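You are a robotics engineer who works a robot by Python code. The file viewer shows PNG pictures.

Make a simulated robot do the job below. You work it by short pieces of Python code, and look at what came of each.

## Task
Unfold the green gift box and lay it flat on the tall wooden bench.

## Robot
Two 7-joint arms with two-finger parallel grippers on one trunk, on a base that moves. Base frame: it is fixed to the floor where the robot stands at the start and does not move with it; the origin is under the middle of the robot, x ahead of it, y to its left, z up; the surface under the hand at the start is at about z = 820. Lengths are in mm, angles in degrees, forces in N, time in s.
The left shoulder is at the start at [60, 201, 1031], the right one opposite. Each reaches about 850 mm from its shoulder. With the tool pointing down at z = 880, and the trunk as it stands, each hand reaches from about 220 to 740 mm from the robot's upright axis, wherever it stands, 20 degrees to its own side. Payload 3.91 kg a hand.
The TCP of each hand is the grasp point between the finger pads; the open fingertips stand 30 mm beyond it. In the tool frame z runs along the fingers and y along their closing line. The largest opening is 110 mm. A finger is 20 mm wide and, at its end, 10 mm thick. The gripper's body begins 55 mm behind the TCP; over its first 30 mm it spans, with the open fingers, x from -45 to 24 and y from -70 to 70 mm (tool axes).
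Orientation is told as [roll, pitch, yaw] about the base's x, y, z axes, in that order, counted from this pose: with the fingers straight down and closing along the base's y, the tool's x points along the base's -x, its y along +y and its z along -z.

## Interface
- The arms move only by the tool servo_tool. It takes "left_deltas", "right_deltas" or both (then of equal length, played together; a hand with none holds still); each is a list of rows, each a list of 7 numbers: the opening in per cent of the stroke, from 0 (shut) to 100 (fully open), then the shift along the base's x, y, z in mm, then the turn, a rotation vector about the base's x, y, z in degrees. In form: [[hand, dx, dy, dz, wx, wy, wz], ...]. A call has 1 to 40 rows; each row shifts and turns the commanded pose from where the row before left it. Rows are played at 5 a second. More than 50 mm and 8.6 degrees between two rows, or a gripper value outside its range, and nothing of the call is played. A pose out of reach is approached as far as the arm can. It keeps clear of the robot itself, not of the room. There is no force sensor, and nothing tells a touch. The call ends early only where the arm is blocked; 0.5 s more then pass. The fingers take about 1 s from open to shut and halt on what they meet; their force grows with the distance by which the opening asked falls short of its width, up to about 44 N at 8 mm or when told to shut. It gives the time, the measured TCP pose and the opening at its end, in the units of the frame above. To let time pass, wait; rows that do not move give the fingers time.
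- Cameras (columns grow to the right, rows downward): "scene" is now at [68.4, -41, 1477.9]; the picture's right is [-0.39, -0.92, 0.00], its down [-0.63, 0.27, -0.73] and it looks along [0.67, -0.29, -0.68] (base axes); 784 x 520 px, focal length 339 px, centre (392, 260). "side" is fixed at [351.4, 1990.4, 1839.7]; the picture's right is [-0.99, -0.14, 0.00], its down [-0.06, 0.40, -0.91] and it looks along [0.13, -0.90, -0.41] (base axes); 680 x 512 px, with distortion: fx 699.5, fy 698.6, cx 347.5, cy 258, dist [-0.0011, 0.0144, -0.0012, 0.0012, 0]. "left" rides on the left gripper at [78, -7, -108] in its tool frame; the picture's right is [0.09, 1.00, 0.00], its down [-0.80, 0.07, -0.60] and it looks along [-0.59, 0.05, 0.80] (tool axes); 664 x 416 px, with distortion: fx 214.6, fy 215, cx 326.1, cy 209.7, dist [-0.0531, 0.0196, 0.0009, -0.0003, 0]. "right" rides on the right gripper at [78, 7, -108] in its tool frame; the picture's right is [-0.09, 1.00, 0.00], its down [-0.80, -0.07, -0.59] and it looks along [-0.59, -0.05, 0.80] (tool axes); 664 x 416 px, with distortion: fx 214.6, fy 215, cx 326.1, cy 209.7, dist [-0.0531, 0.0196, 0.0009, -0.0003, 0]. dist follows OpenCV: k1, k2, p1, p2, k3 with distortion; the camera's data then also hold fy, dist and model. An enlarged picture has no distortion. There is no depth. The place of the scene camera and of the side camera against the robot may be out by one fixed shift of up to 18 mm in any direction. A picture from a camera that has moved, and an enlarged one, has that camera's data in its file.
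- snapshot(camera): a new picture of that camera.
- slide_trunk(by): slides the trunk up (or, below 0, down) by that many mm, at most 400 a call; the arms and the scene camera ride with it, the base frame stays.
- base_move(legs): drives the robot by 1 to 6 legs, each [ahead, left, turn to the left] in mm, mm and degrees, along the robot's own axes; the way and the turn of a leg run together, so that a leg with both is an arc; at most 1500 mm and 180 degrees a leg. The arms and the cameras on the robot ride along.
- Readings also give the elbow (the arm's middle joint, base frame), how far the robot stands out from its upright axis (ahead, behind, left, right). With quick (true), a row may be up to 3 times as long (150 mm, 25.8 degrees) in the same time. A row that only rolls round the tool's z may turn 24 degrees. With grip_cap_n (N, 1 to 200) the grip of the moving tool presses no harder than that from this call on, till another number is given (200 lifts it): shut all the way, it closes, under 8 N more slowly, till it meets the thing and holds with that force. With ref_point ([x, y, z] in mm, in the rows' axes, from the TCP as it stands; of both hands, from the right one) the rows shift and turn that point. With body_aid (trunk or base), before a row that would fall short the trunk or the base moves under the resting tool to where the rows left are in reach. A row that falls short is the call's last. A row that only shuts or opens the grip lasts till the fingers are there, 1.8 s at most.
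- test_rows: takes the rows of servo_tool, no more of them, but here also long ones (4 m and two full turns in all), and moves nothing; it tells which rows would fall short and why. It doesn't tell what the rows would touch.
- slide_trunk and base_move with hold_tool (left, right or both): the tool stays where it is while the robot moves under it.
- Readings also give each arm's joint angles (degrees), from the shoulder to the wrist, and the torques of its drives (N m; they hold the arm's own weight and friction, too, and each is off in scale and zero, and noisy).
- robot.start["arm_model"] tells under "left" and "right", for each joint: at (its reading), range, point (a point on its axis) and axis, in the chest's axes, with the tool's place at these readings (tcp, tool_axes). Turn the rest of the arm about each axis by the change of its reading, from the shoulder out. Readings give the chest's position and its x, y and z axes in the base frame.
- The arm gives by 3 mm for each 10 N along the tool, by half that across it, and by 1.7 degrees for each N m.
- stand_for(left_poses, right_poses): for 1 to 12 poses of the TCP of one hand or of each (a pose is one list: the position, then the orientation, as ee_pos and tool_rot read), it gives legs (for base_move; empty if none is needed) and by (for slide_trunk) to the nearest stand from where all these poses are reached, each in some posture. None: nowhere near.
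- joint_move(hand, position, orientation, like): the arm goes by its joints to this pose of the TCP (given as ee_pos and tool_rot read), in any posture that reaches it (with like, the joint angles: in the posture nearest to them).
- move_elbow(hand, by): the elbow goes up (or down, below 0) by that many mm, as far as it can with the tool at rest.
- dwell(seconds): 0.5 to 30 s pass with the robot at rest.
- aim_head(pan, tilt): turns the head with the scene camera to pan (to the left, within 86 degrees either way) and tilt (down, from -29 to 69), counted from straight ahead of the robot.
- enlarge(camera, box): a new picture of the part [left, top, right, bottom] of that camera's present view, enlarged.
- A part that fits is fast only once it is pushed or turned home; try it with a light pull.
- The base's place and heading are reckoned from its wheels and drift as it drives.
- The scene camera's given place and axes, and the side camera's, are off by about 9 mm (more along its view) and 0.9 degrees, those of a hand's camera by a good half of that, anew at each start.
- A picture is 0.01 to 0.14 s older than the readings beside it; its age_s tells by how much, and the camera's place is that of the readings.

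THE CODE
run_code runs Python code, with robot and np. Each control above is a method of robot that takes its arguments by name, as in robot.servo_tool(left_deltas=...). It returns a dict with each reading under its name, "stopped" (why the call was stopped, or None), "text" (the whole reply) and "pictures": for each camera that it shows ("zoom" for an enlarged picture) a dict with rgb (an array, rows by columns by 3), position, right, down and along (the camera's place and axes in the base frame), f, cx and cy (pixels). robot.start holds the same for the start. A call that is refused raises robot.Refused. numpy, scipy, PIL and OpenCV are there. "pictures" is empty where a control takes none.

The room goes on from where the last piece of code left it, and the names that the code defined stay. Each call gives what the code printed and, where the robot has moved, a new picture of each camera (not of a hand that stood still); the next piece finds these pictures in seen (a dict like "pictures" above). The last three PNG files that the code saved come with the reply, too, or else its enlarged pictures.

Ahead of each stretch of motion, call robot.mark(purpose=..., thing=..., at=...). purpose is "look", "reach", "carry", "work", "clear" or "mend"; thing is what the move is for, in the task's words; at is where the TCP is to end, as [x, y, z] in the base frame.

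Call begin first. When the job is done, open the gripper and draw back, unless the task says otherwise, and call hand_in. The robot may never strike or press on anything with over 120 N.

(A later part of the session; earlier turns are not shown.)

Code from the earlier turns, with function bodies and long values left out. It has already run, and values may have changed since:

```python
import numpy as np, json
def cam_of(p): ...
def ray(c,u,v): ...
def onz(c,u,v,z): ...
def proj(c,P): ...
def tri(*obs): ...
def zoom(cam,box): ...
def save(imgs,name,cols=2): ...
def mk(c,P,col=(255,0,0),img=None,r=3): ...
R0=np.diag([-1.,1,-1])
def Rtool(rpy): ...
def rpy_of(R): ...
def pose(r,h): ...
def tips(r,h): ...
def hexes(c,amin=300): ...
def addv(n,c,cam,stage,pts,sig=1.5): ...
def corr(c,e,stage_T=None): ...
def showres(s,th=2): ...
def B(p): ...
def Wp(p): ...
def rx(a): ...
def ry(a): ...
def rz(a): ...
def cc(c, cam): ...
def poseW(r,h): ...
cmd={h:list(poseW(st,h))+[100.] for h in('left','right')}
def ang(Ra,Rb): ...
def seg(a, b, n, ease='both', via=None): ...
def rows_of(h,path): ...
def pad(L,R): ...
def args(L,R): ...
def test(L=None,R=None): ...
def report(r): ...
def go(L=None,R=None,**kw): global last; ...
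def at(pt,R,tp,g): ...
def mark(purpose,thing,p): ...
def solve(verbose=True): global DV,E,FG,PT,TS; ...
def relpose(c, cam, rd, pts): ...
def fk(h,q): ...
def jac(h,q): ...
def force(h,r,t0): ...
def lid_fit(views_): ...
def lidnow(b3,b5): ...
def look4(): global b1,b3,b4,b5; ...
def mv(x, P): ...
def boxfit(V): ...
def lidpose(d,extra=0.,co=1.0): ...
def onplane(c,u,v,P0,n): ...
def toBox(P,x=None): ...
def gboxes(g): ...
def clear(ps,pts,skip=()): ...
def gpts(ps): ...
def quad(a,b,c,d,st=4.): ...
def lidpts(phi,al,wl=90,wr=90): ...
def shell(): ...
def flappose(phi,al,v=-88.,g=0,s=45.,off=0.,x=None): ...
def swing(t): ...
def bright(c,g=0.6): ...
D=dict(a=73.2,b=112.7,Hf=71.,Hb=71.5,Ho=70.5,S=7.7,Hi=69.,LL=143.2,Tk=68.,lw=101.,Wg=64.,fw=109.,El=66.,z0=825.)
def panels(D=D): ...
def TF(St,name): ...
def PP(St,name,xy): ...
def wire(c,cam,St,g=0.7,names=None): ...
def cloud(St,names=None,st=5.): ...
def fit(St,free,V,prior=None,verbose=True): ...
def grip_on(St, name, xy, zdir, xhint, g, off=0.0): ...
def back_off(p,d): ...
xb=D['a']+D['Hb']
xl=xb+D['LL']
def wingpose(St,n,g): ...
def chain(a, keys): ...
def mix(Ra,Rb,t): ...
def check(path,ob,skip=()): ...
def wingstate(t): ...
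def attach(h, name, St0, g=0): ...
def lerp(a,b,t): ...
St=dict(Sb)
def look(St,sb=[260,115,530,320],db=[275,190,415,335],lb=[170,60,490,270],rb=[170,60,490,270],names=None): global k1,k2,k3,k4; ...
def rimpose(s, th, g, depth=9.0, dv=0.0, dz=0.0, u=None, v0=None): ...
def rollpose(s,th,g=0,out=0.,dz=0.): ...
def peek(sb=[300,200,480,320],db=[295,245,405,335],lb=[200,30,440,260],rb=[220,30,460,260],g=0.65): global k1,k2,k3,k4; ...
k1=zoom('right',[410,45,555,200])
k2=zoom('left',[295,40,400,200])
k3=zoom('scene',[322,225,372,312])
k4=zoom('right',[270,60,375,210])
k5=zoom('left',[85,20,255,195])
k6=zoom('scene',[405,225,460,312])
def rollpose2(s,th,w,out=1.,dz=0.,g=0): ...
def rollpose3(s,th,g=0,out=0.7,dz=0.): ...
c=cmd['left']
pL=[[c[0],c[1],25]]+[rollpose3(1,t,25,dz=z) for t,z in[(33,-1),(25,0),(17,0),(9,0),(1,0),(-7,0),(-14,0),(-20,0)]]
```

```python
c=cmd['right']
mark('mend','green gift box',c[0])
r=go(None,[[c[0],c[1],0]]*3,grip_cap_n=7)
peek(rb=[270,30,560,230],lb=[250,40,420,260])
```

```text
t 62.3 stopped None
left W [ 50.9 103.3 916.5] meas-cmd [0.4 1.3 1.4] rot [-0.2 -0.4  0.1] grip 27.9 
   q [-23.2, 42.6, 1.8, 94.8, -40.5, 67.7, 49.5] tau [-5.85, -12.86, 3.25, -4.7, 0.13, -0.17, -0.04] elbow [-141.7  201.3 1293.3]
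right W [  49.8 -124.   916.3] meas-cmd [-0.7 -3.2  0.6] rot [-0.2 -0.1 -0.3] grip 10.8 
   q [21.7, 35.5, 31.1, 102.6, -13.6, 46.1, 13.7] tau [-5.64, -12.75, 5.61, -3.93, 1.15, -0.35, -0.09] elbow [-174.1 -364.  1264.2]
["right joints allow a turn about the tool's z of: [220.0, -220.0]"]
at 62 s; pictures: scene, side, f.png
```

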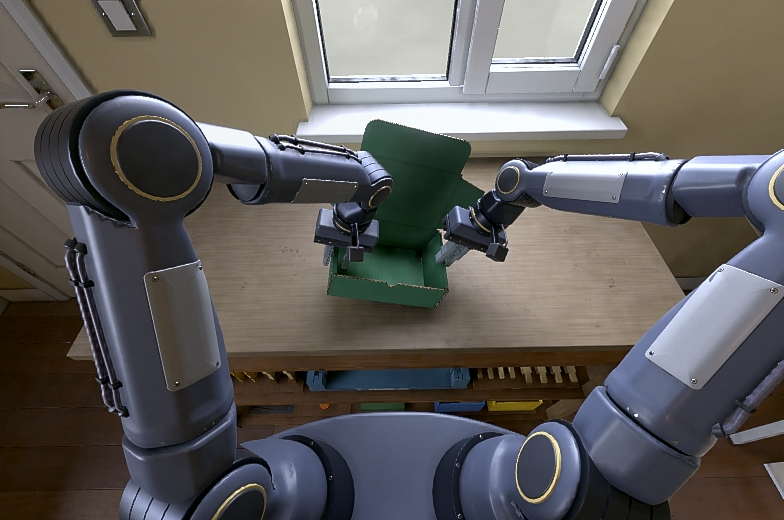

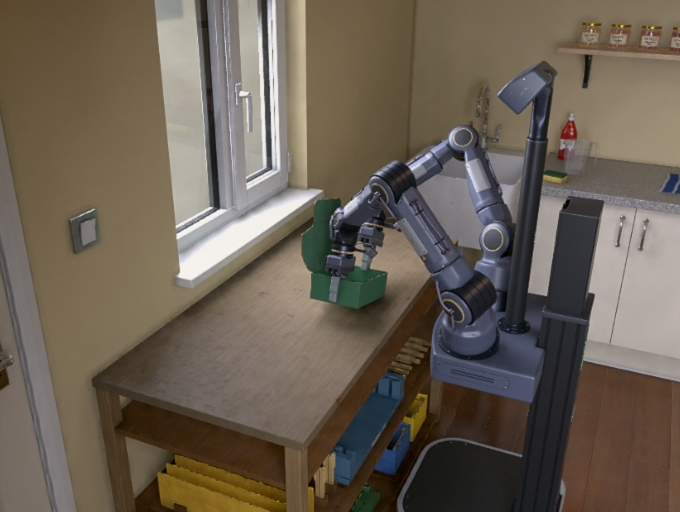

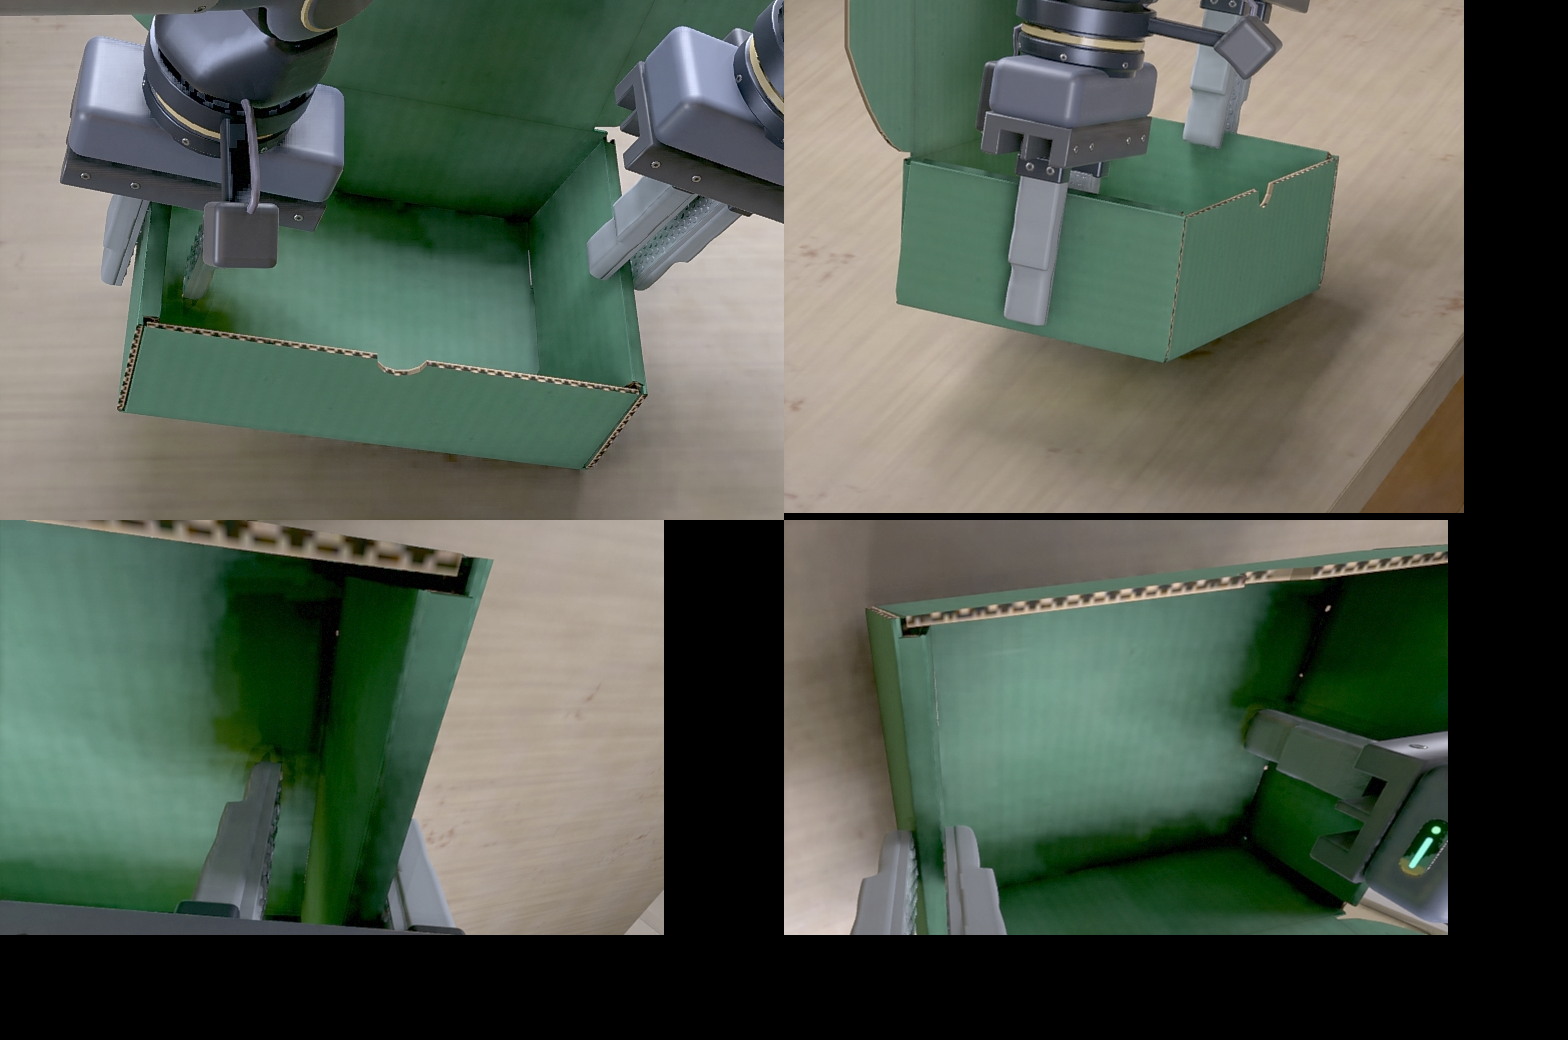

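```python
c=cmd['right'];pv=c[0]+c[1]@[0,0,23]
pR=[at(pv+[0,1.0*t,-0.5*t],rx(-19*t)@c[1],[0,0,23],0) for t in(.15,.4,.68,.9,1)]
mark('mend','green gift box',pR[-1][0])
r=go(None,pR)
peek(rb=[270,30,560,230],lb=[250,40,420,260])
```

```text
t 63.8 stopped None
left W [ 50.6 102.1 915.1] meas-cmd [0.1 0.1 0. ] rot [-0.2 -0.4 -0. ] grip 27.8 
   q [-23.2, 42.8, 1.8, 95.0, -40.6, 67.5, 49.7] tau [-5.69, -13.31, 3.06, -4.68, -0.02, -0.08, -0.02] elbow [-142.9  200.4 1293.1]
right W [  51.  -115.9  919.3] meas-cmd [ 0.5 -3.3  1.7] rot [-0.1 -0.2 -0.3] grip 10.8 
   q [3.9, 35.0, 21.5, 100.9, -29.5, 52.5, 33.6] tau [-5.59, -11.64, 4.33, -4.16, 0.51, -0.55, -0.01] elbow [-160.5 -308.3 1288.4]
["right joints allow a turn about the tool's z of: [210.0, -230.0]"]
at 64 s; pictures: scene, right, side, f.png
```

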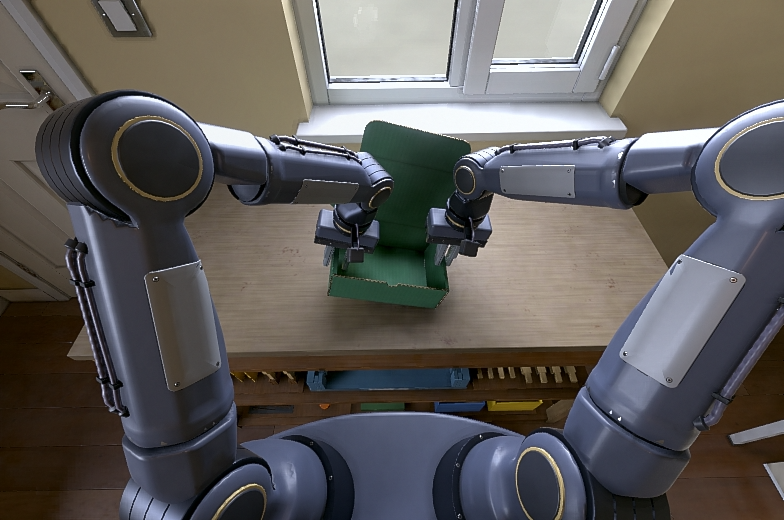

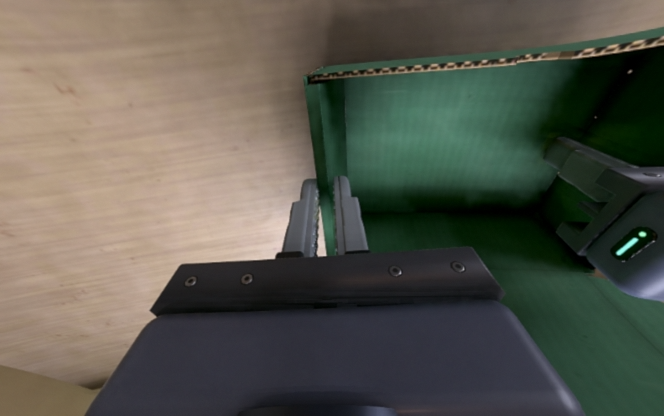

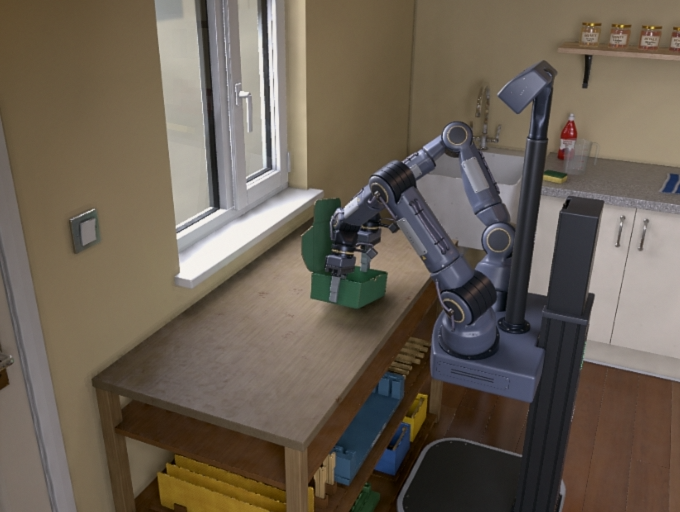

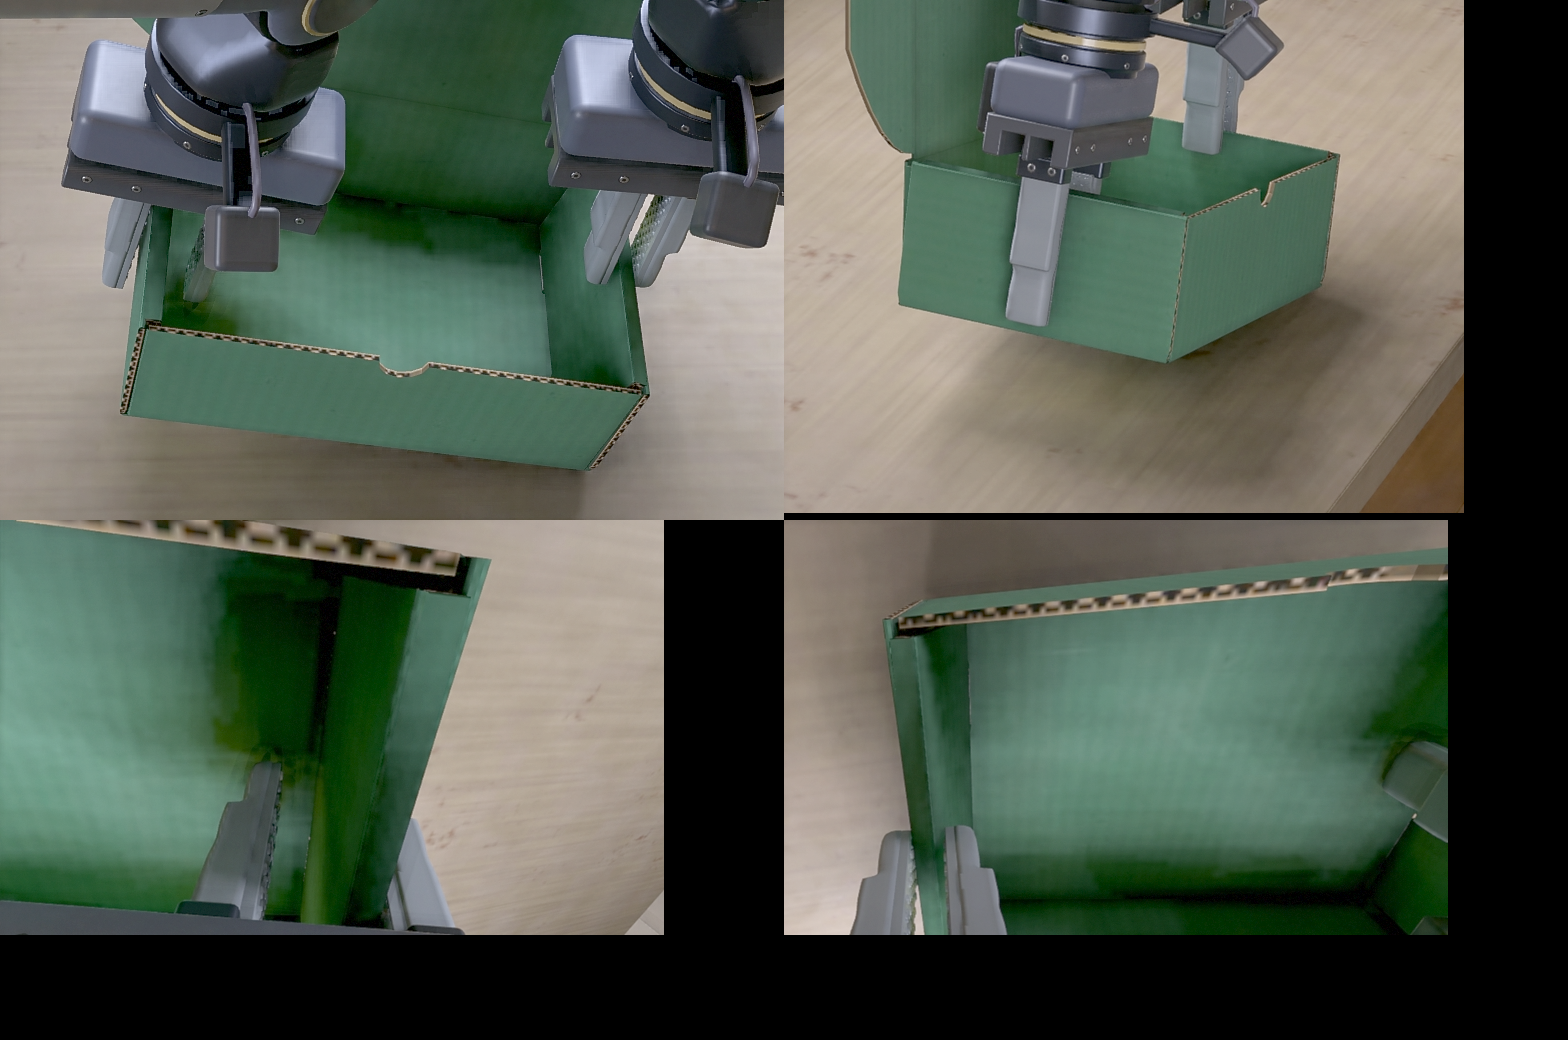

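```python
c=cmd['left']
mark('mend','green gift box',c[0])
r=go([[c[0]+[0,0.3*i,0],c[1],g] for i,g in enumerate((30,36,43))],None)
peek(rb=[270,30,560,230],lb=[250,40,420,260])
```

```text
t 65.9 stopped None
left W [ 50.9 102.2 914.6] meas-cmd [ 0.4 -0.4 -0.5] rot [-0.1 -0.1 -0. ] grip 46.8 
   q [-23.2, 43.0, 1.8, 94.7, -40.4, 67.8, 49.4] tau [-4.22, -13.57, 1.93, -3.96, -0.24, 0.18, -0.08] elbow [-137.8  198.1 1292.7]
right W [  50.2 -112.9  918.1] meas-cmd [-0.3 -0.3  0.5] rot [-0.2 -0.3 -0.3] grip 10.4 
   q [3.7, 35.0, 21.5, 100.9, -29.6, 52.5, 33.9] tau [-4.56, -12.39, 3.06, -4.68, 0.19, -0.08, -0.04] elbow [-163.1 -308.  1286.3]
["left joints allow a turn about the tool's z of: [240.0, -200.0]"]
at 66 s; pictures: scene, left, side, f.png
```

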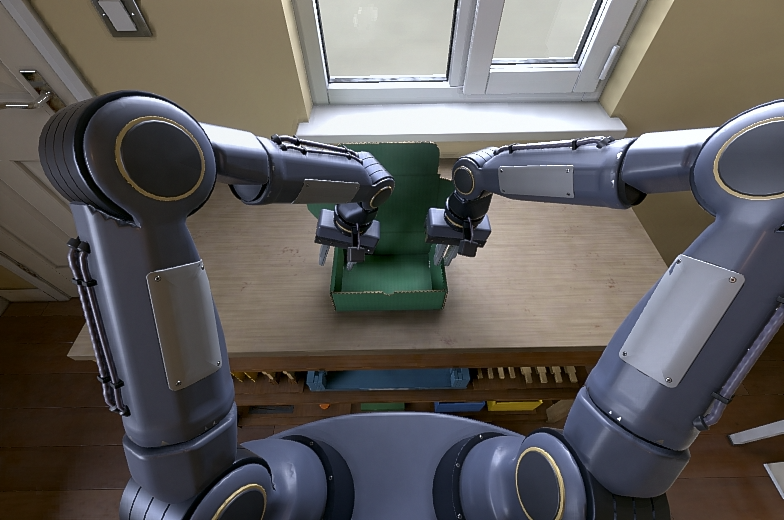

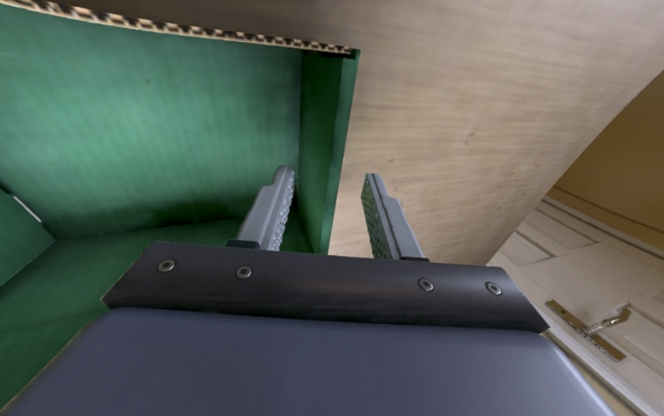

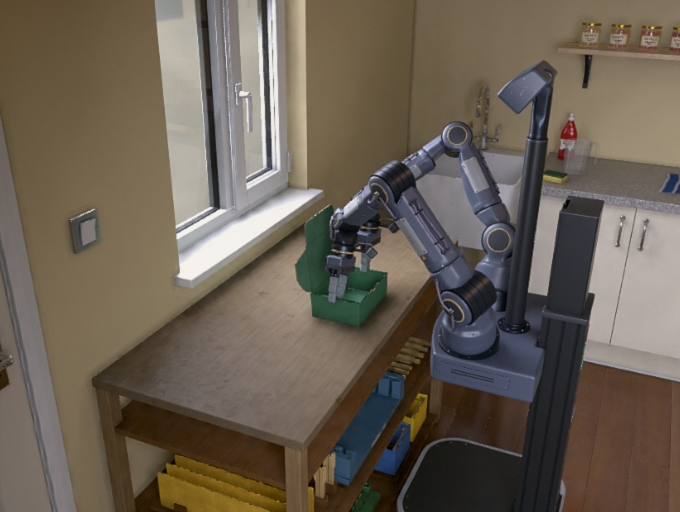

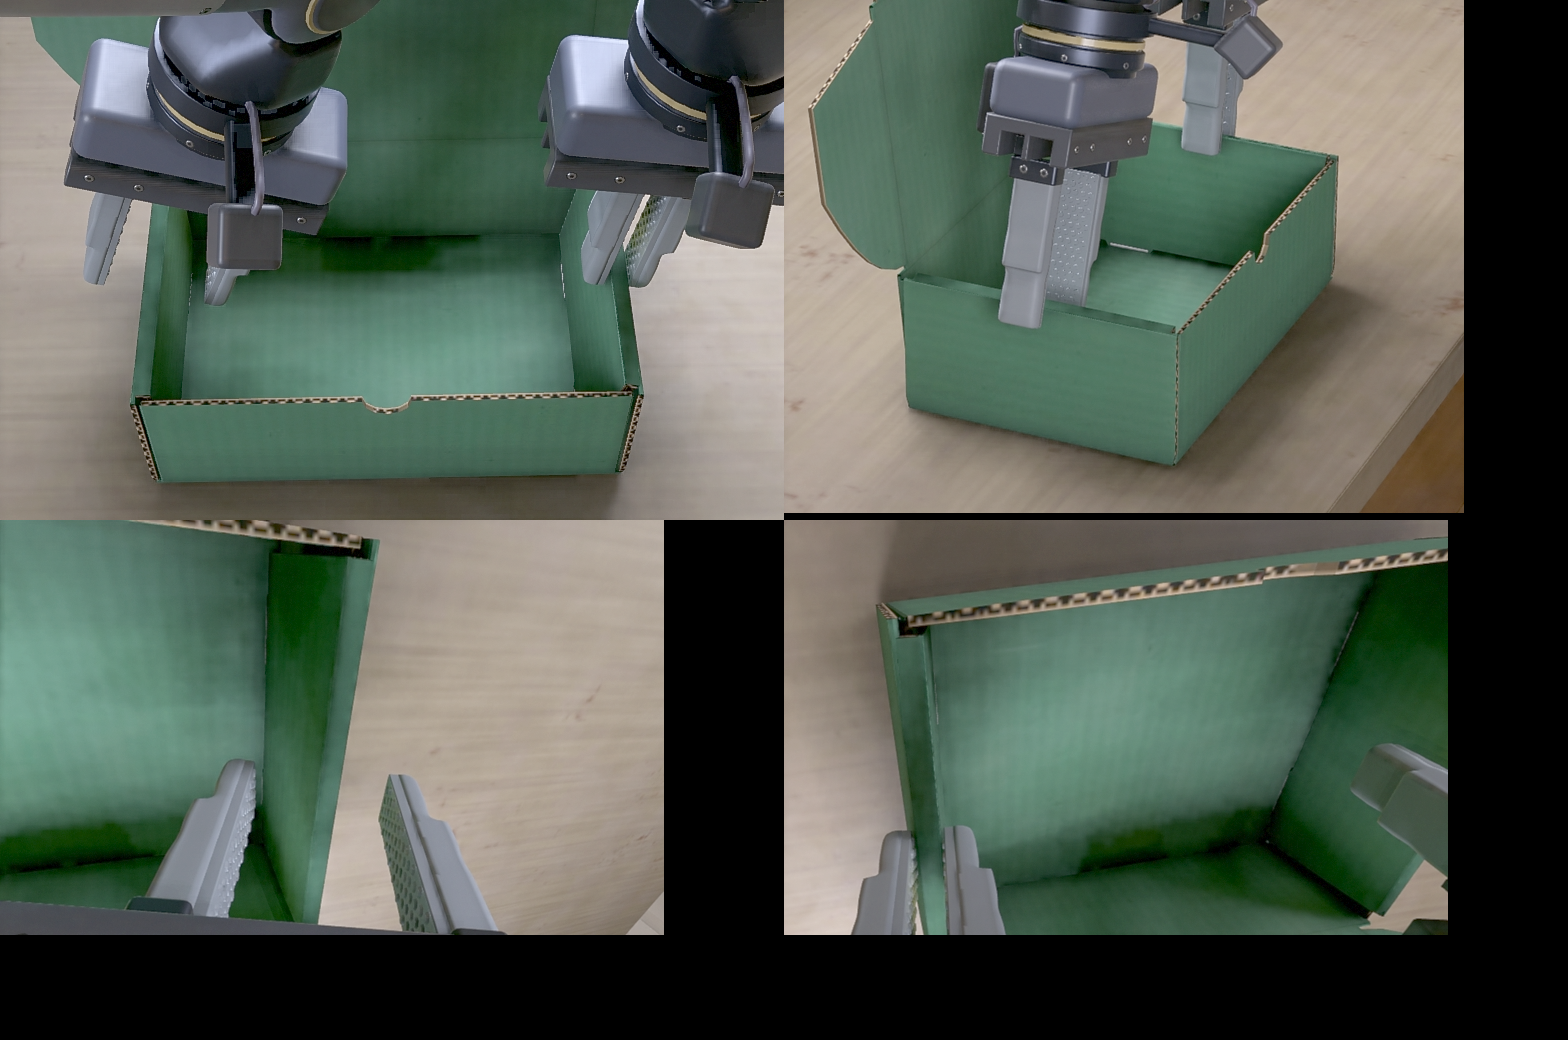

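```python
nm=['stripL','inL','outL','front','outR']
k3=zoom('left',[270,35,400,255])
S2=dict(St,u=49.3,v=1.5,yaw=0.4)
save([wire(k1,'scene',S2,names=nm),wire(k2,'side',S2,names=nm),wire(k3,'left',S2,names=nm),wire(k4,'right',S2,names=nm)],'f.png')
```

```text
at 66 s; pictures: f.png
```

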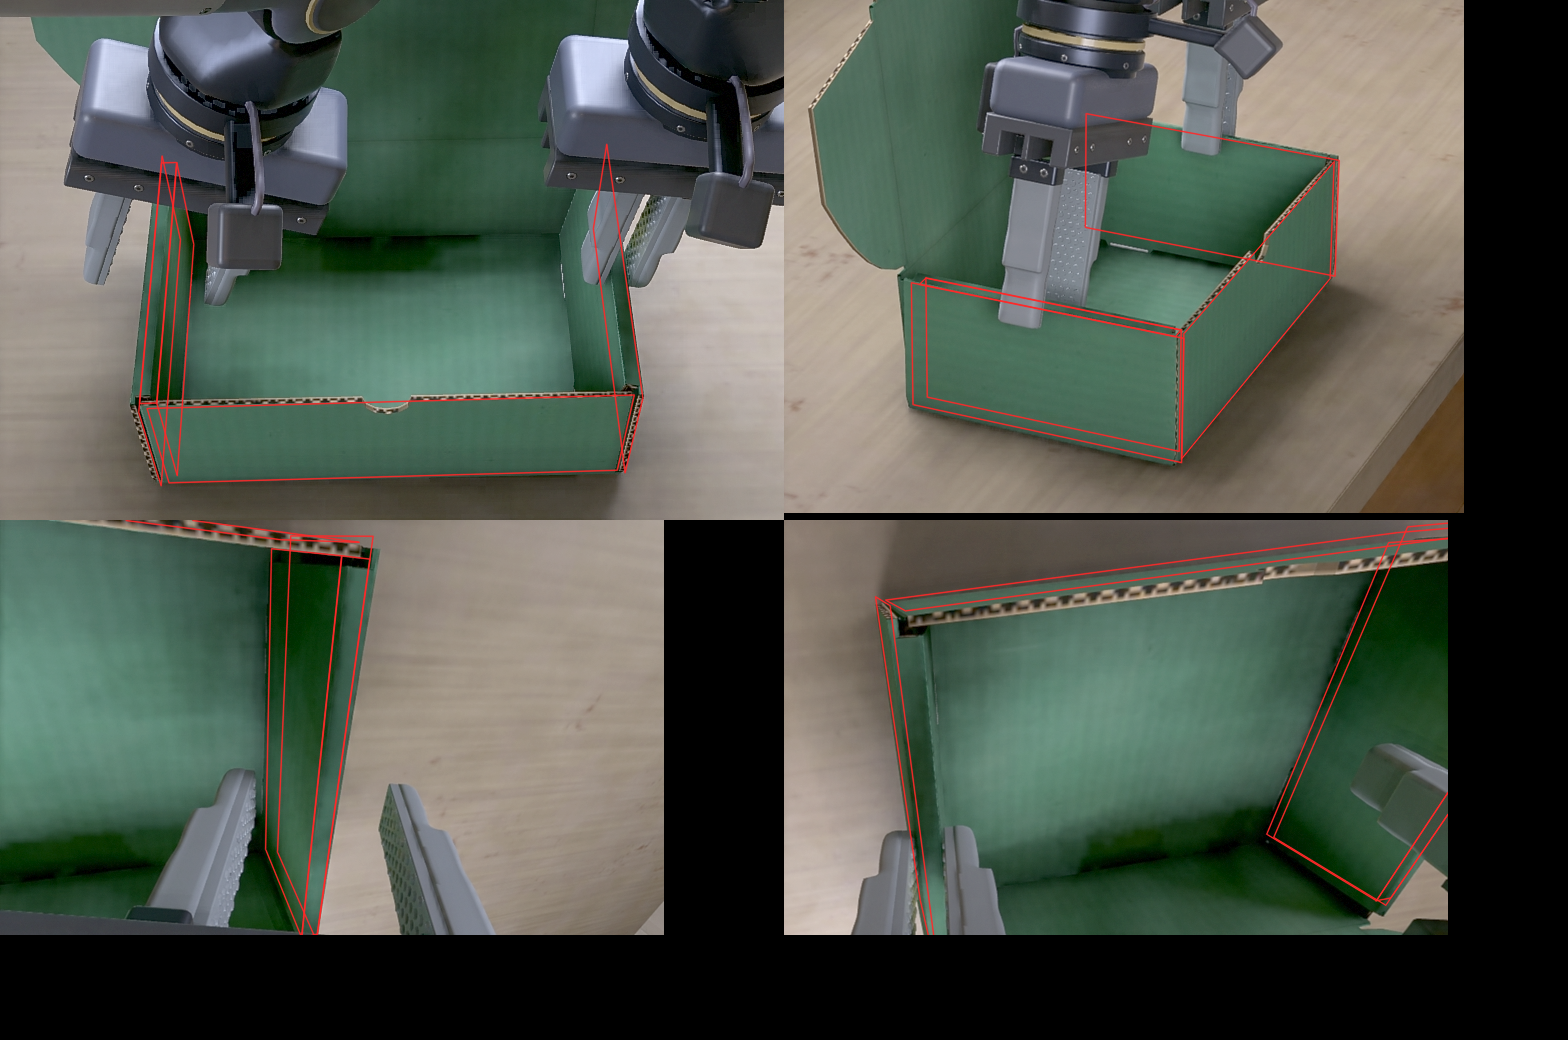

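```python
St.update(u=51,v=1.5)
pL=[rollpose3(1,-20,25,dz=-.5),rollpose3(1,-20,0,dz=-.5)]+[rollpose3(1,t,0,dz=-.5) for t in(-16,-10,-4,2,8,14,20)]
mark('work','green gift box: left inner side wall',pL[-1][0])
r=go(pL,None,grip_cap_n=44)
peek(rb=[270,30,560,230],lb=[200,30,440,260])
```

```text
t 68.9 stopped None
left W [ 52.4 122.4 919.3] meas-cmd [1.4 2.4 0.6] rot [ 0.5 -0.1 -0.1] grip 9.0 
   q [8.0, 32.5, 17.6, 102.2, -13.6, 47.1, 16.5] tau [-5.64, -14.14, 4.3, -4.27, 0.77, -0.15, 0.0] elbow [-171.5  320.9 1288.8]
right W [  50.1 -112.4  918.4] meas-cmd [-0.4  0.2  0.8] rot [-0.  -0.1 -0.2] grip 10.5 
   q [3.8, 35.1, 21.7, 100.7, -29.4, 52.8, 33.6] tau [-4.85, -11.3, 2.77, -4.72, 0.15, -0.19, 0.04] elbow [-161.5 -308.1 1288.5]
["left joints allow a turn about the tool's z of: [230.0, -220.0]"]
at 69 s; pictures: scene, left, side, f.png
```

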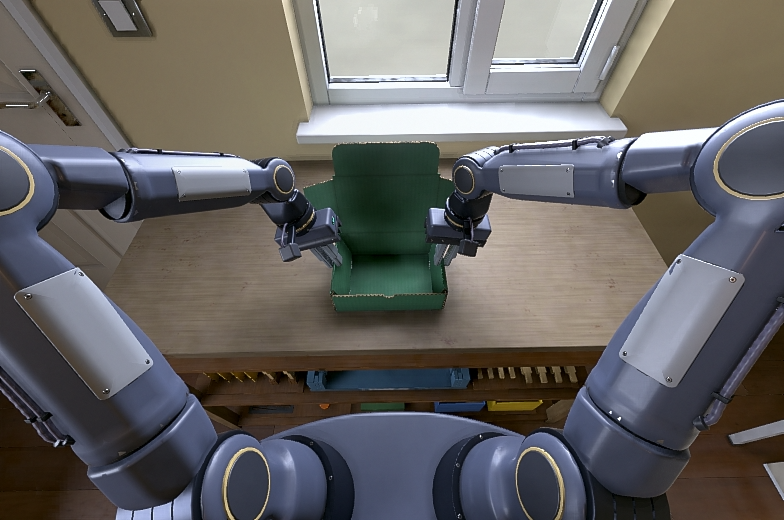

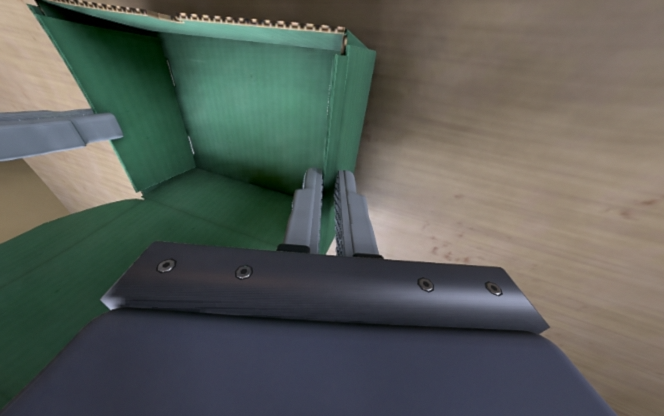

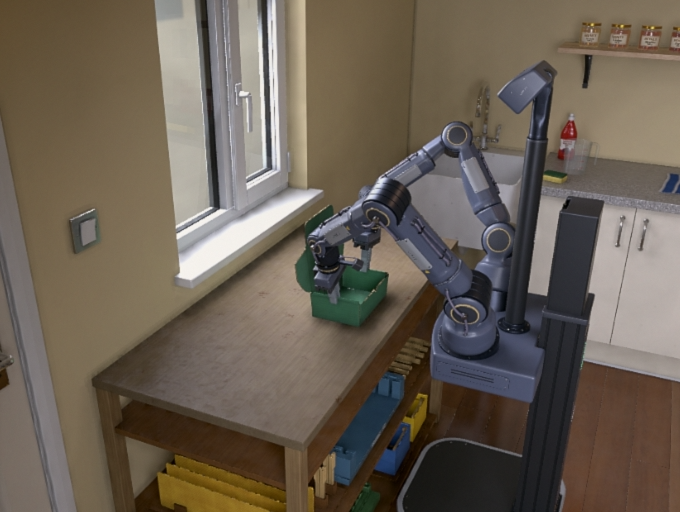

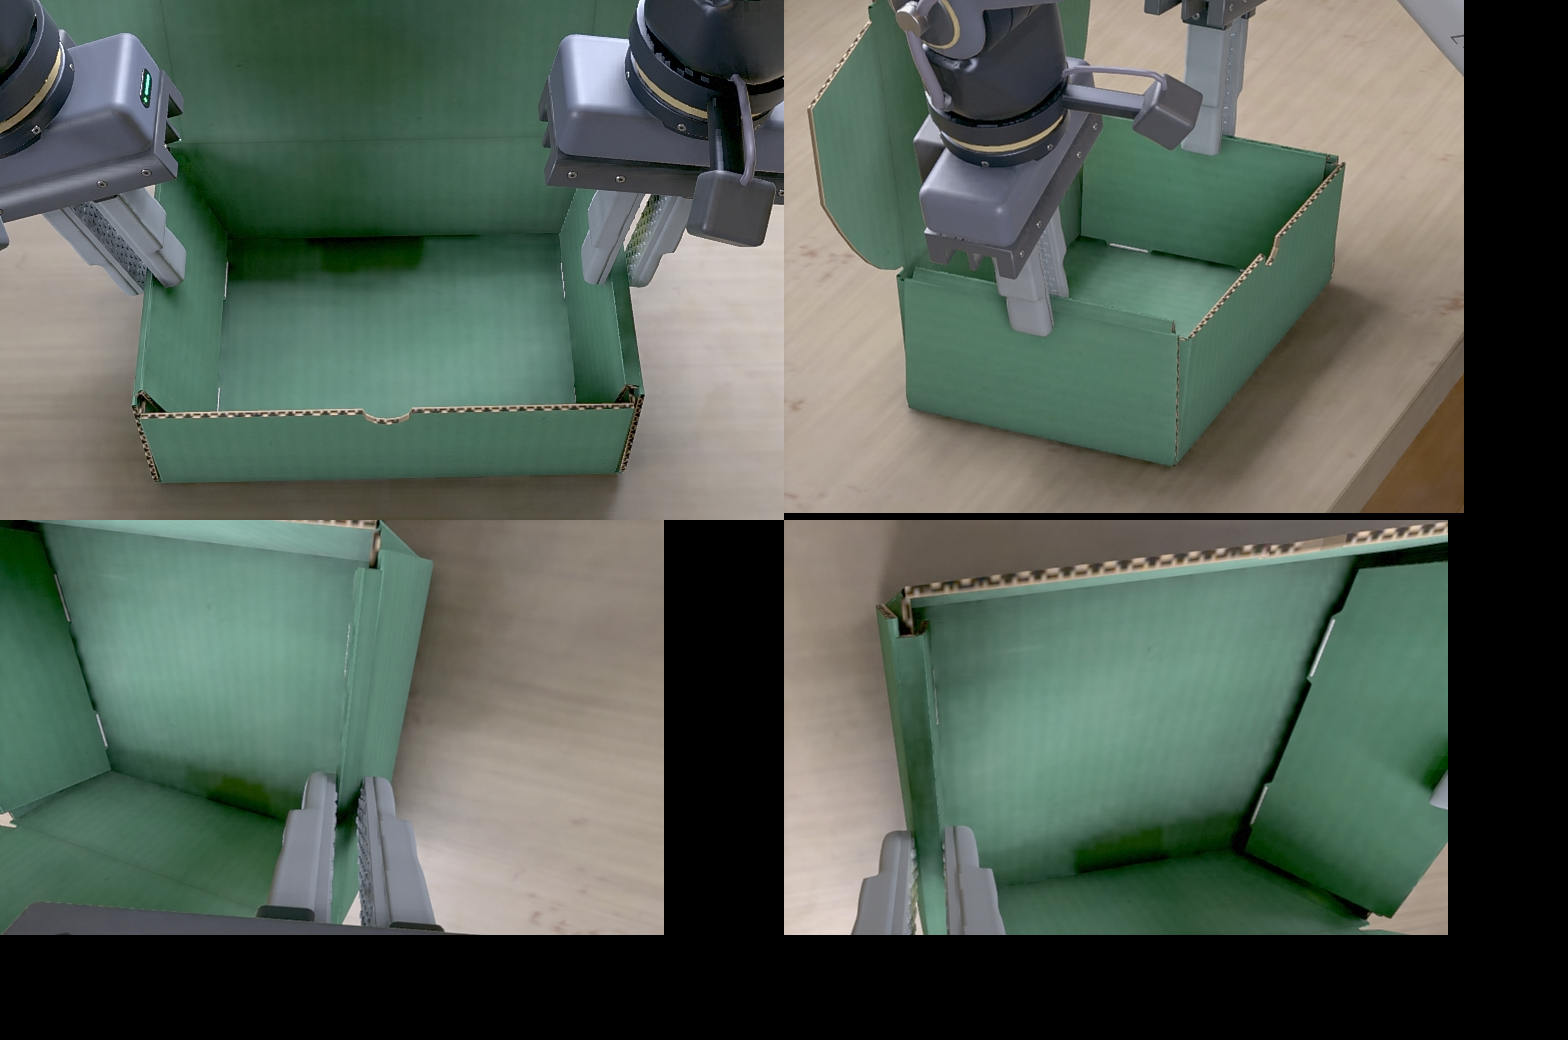

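```python
UC=5.
def wallpose(s,gam,th,rho,u,g=0,f1=45.,v0=1.5,dz=0.):
    G=np.radians(gam);T=np.radians(th)
    Oo=np.array([112.7,825.]);e=np.array([np.sin(G),np.cos(G)]);no=np.array([np.cos(G),-np.sin(G)])
    tip=Oo+rho*e+1.5*no;A=Oo+70.5*e;Bb=A+7.7*np.array([np.sin(G-np.radians(f1)),np.cos(G-np.radians(f1))])
    dE=np.array([107.5,894.])-Bb;psi=max(np.arctan2(-dE[0],-dE[1])+np.arcsin(1.5/np.linalg.norm(dE)),np.radians(min(th,25)))
    di=np.array([-np.sin(psi),-np.cos(psi)]);zt=np.array([-np.sin(T),-np.cos(T)]);yo=np.array([np.cos(T),-np.sin(T)])
    Q=Bb+np.linspace(0,30,61)[:,None]*di;Q=Q[(Q-tip)@zt<=0]
    w=(-(Q-tip)@yo).max()+1.5
    p=at([u,v0+s*tip[0],tip[1]+dz],rx(-s*th)@R0,[0,s*w/2,28],g)
    return p,w,np.degrees(psi)
GT=[(1.5,26),(2.5,33),(4,40),(6,46),(9,51),(13,55),(18,58),(24,62),(30,65),(36,69),(40,71),(42,72)]
for g_,t_ in GT: p,w,psi=wallpose(1,g_,t_,65.5,UC);print(g_,t_,p[0],round(w,1),round(psi),round(gpts(p)[:,2].min()))
print(cmd['left'][0],wallpose(1,1.5,20,65.5,51)[0][0],cmd['right'][0],wallpose(-1,1,9,63.5,51,f1=65)[0][0])
eL=wallpose(1,1.5,26,65.5,UC)[0];eR=wallpose(-1,1.5,26,63.5,UC)[0]
pL=seg(cmd['left'],eL,6);pR=seg(cmd['right'],eR,6)
test(pL+[wallpose(1,a,b,65.5,UC)[0] for a,b in GT[1:]],pR+[wallpose(-1,a,b,63.5,UC)[0] for a,b in GT[1:]])
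```

```text
1.5 26 [  5.  124.2 918.3] 12.2 26 888
2.5 33 [  5.  128.4 917.4] 12.9 35 888
4 40 [  5.  133.  916.1] 13.6 45 887
6 46 [  5.  137.8 914.5] 14.1 56 887
9 51 [  5.  143.1 912.7] 14.4 66 887
13 55 [  5.  149.1 910.5] 14.7 75 885
18 58 [  5.  155.7 908. ] 14.9 82 878
24 62 [  5.  163.4 904.1] 15.2 88 868
30 65 [  5.  170.3 899.8] 15.5 93 860
36 69 [  5.  177.3 894.4] 15.6 97 849
40 71 [  5.  181.4 890.8] 15.7 100 842
42 72 [  5.  183.3 888.8] 15.7 101 839
[ 51.  120.  918.7] [ 51.  121.3 918.8] [  50.5 -112.6  917.6] [  51.  -112.4  917. ]
left_deltas 17 max step 9.4 7.0
right_deltas 17 max step 9.4 7.0
every row is in reach
at 69 s; pictures: scene, side
```

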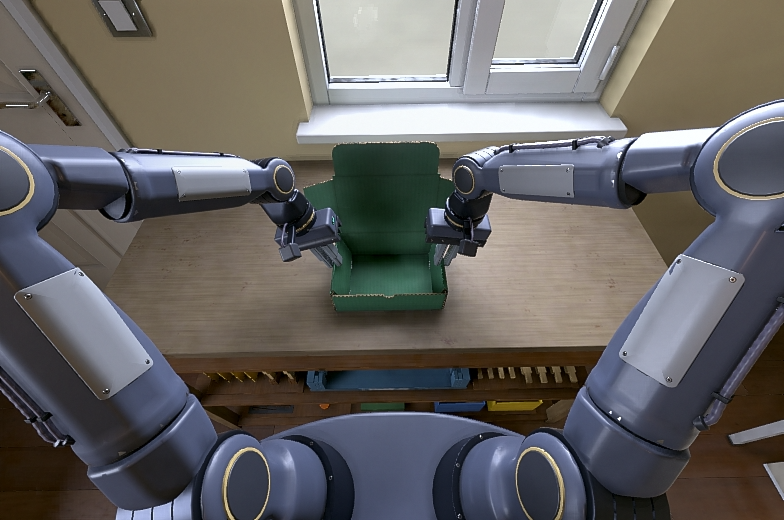

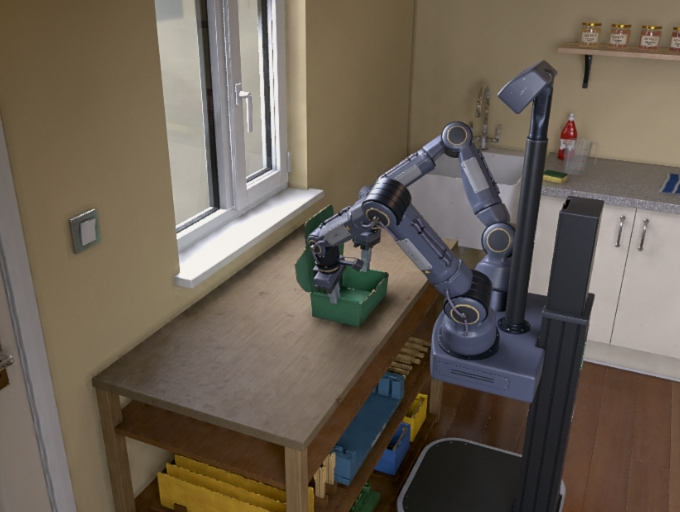

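```python
mark('carry','green gift box',pR[-1][0])
r=go(pL,pR,grip_cap_n=25)
pL=[wallpose(1,a,b,65.5,UC)[0] for a,b in GT[1:7]];pR=[wallpose(-1,a,b,63.5,UC)[0] for a,b in GT[1:7]]
mark('work','green gift box: both side walls',pR[-1][0])
r=go(pL,pR,grip_cap_n=13)
peek(sb=[290,205,490,338],db=[295,240,420,338],lb=[150,10,470,260],rb=[200,10,520,260])
```

```text
t 70.7 stopped None
left W [  5.5 124.3 917.3] meas-cmd [ 0.5  0.1 -1. ] rot [ 0.3 -0.3  0.1] grip 9.6 
   q [17.1, 27.1, 23.7, 112.6, -7.5, 41.5, 9.9] tau [-4.1, -11.19, 4.21, -3.32, 0.73, 0.01, -0.07] elbow [-204.3  344.9 1295.5]
right W [   4.  -121.3  917.5] meas-cmd [-1.  -0.5  1. ] rot [-0.7 -0.1 -0. ] grip 11.0 
   q [21.9, 29.5, 31.5, 112.2, -14.5, 42.3, 16.5] tau [-4.52, -10.76, 3.67, -4.79, 0.8, -0.55, 0.16] elbow [-202.4 -364.3 1284.3]
["left joints allow a turn about the tool's z of: [230.0, -220.0]", "right joints allow a turn about the tool's z of: [220.0, -230.0]"]
t 73.1 stopped None
left W [  5.7 155.8 910.5] meas-cmd [0.7 0.2 2.5] rot [-0.3 -0.2 -0. ] grip 11.9 
   q [50.4, 40.5, 40.4, 109.1, 16.0, 49.5, -26.6] tau [-2.44, -13.2, 3.26, -1.86, -0.02, 0.06, 0.03] elbow [-210.7  447.9 1215.5]
right W [   2.7 -154.1  907.9] meas-cmd [-2.3 -2.6  0.9] rot [ 0.3 -0.2 -0.3] grip 0.2 
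   q [55.1, 45.0, 49.1, 109.3, 6.5, 47.3, -18.0] tau [-3.43, -11.76, 4.94, -0.95, 0.6, 0.2, -0.03] elbow [-216.8 -466.9 1189. ]
["left joints allow a turn about the tool's z of: [210.0, -230.0]", "right joints allow a turn about the tool's z of: [220.0, -210.0]"]
at 73 s; pictures: scene, right, left, side, f.png
```

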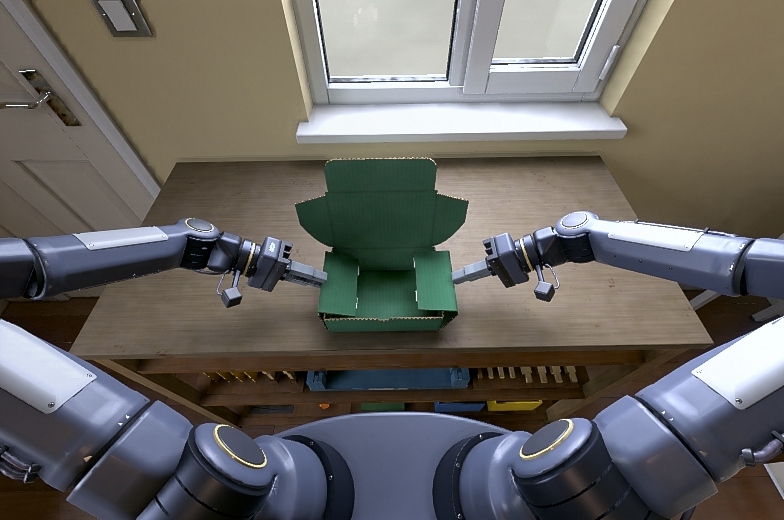

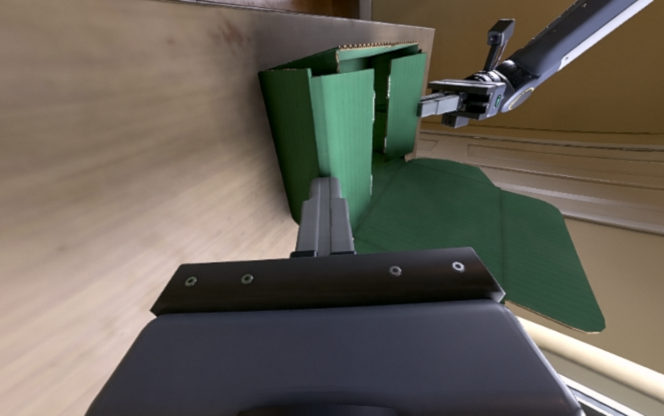

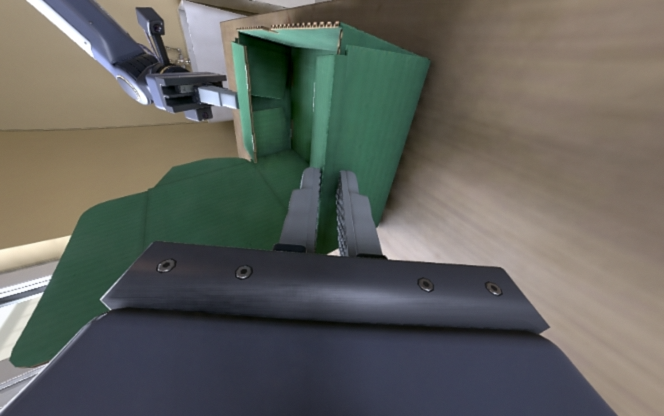

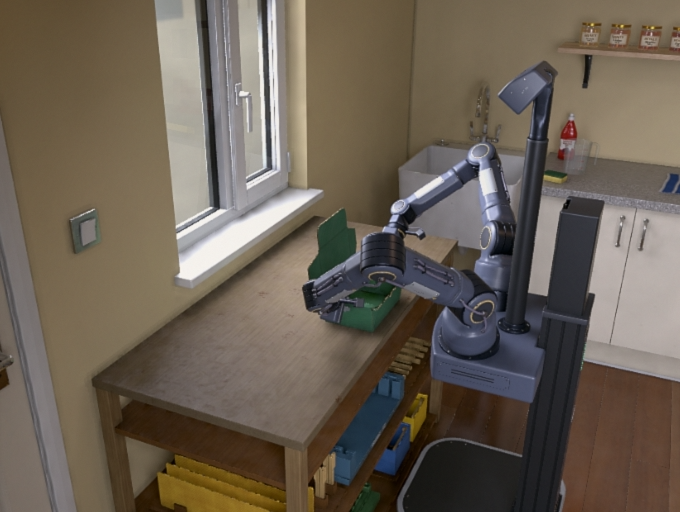

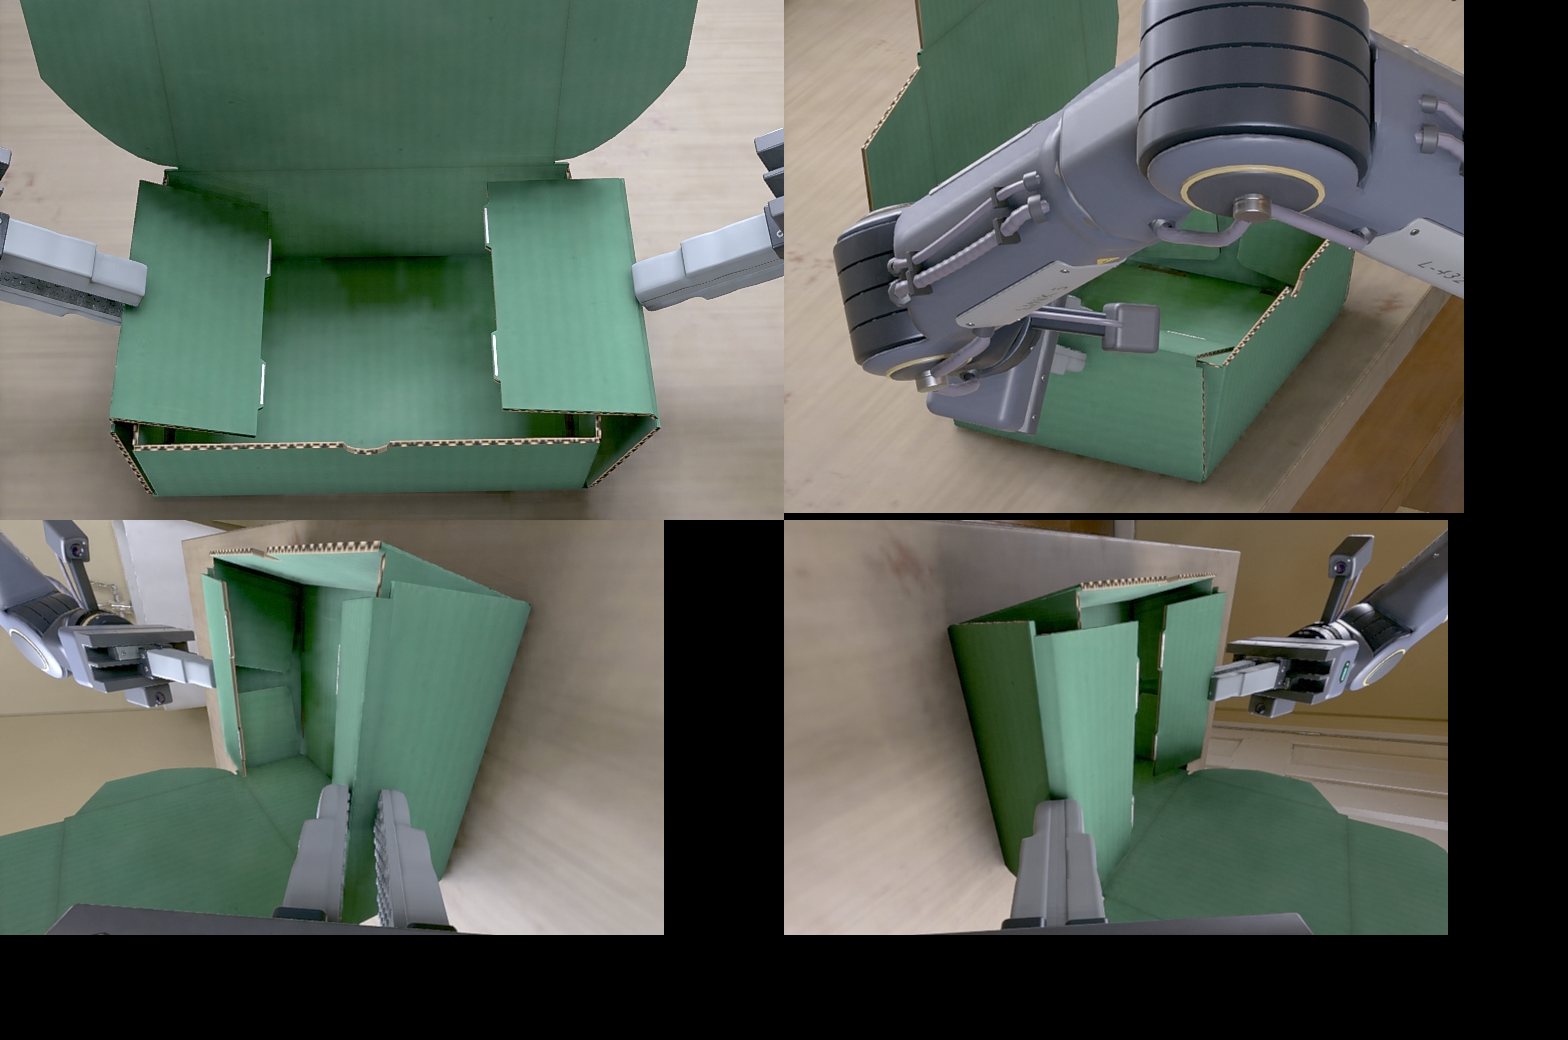

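```python
a,b,Ho,Sx,Hi,fw,Hf=[D[k] for k in 'a b Ho S Hi fw Hf'.split()]
def K(n,s):
    L='L' if s>0 else 'R'
    return dict(tipF=('in'+L,(-a+3,s*(b+Ho+Sx+Hi))),tipB=('in'+L,(a-3,s*(b+Ho+Sx+Hi))),BF=('in'+L,(-a+3,s*(b+Ho+Sx))),BB=('in'+L,(a-3,s*(b+Ho+Sx))),
      AF=('out'+L,(-a-1.5,s*(b+Ho))),AB=('out'+L,(a+1.5,s*(b+Ho))),OF=('base',(-a-1.5,s*b)),OB=('base',(a+1.5,s*b)),FW=('front',(-a-Hf,s*fw)),BW=('back',(xb,s*fw)),LC=('lid',(xl,s*102)))[n]
def pts(**kw): return [(*K(k[:-1],1 if k[-1]=='L' else -1),uv) for k,uv in kw.items()]
S0=dict(St,u=5,v=8,front=80,back=75,outL=80,stripL=45,inL=80,outR=68,stripR=60,inR=55)
V=[(cc(k1,'scene'),pts(tipFR=(502,409),tipBR=(488,182),BFR=(654,415),BBR=(623,179),AFR=(659,428),OFR=(587,486),tipFL=(257,436),tipBL=(268,213),BFL=(112,419),BBL=(141,180),AFL=(111,431),OFL=(154,492),FWL=(134,447),FWR=(600,440),BWL=(165,172),BWR=(569,166))),
   (cc(k3,'left'),pts(tipFL=(343,82),BFL=(374,78),AFL=(393,62),OFL=(529,81),FWL=(381,24),FWR=(212,32))),
   (cc(k4,'right'),pts(tipFR=(353,102),BFR=(265,114),AFR=(249,101),OFR=(169,105),tipFL=(381,83),BFL=(440,73),FWR=(295,66),FWL=(432,56)))]
St=fit(S0,['u','v','yaw','front','back','outL','stripL','inL','outR','stripR','inR'],V)
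look(St,sb=[280,145,500,338],db=[285,195,430,338],lb=[150,10,470,260],rb=[200,10,520,260])
```

```text
{'u': (4.0, 0.3), 'v': (13.3, 0.4), 'yaw': (0.1, 0.1), 'front': (81.5, 0.5), 'back': (84.2, 1.1), 'outL': (83.5, 0.9), 'stripL': (21.0, 9.1), 'inL': (98.0, 8.5), 'outR': (66.9, 0.7), 'stripR': (59.3, 8.9), 'inR': (51.3, 9.2)} rms 3.2
at 73 s; pictures: f.png
```

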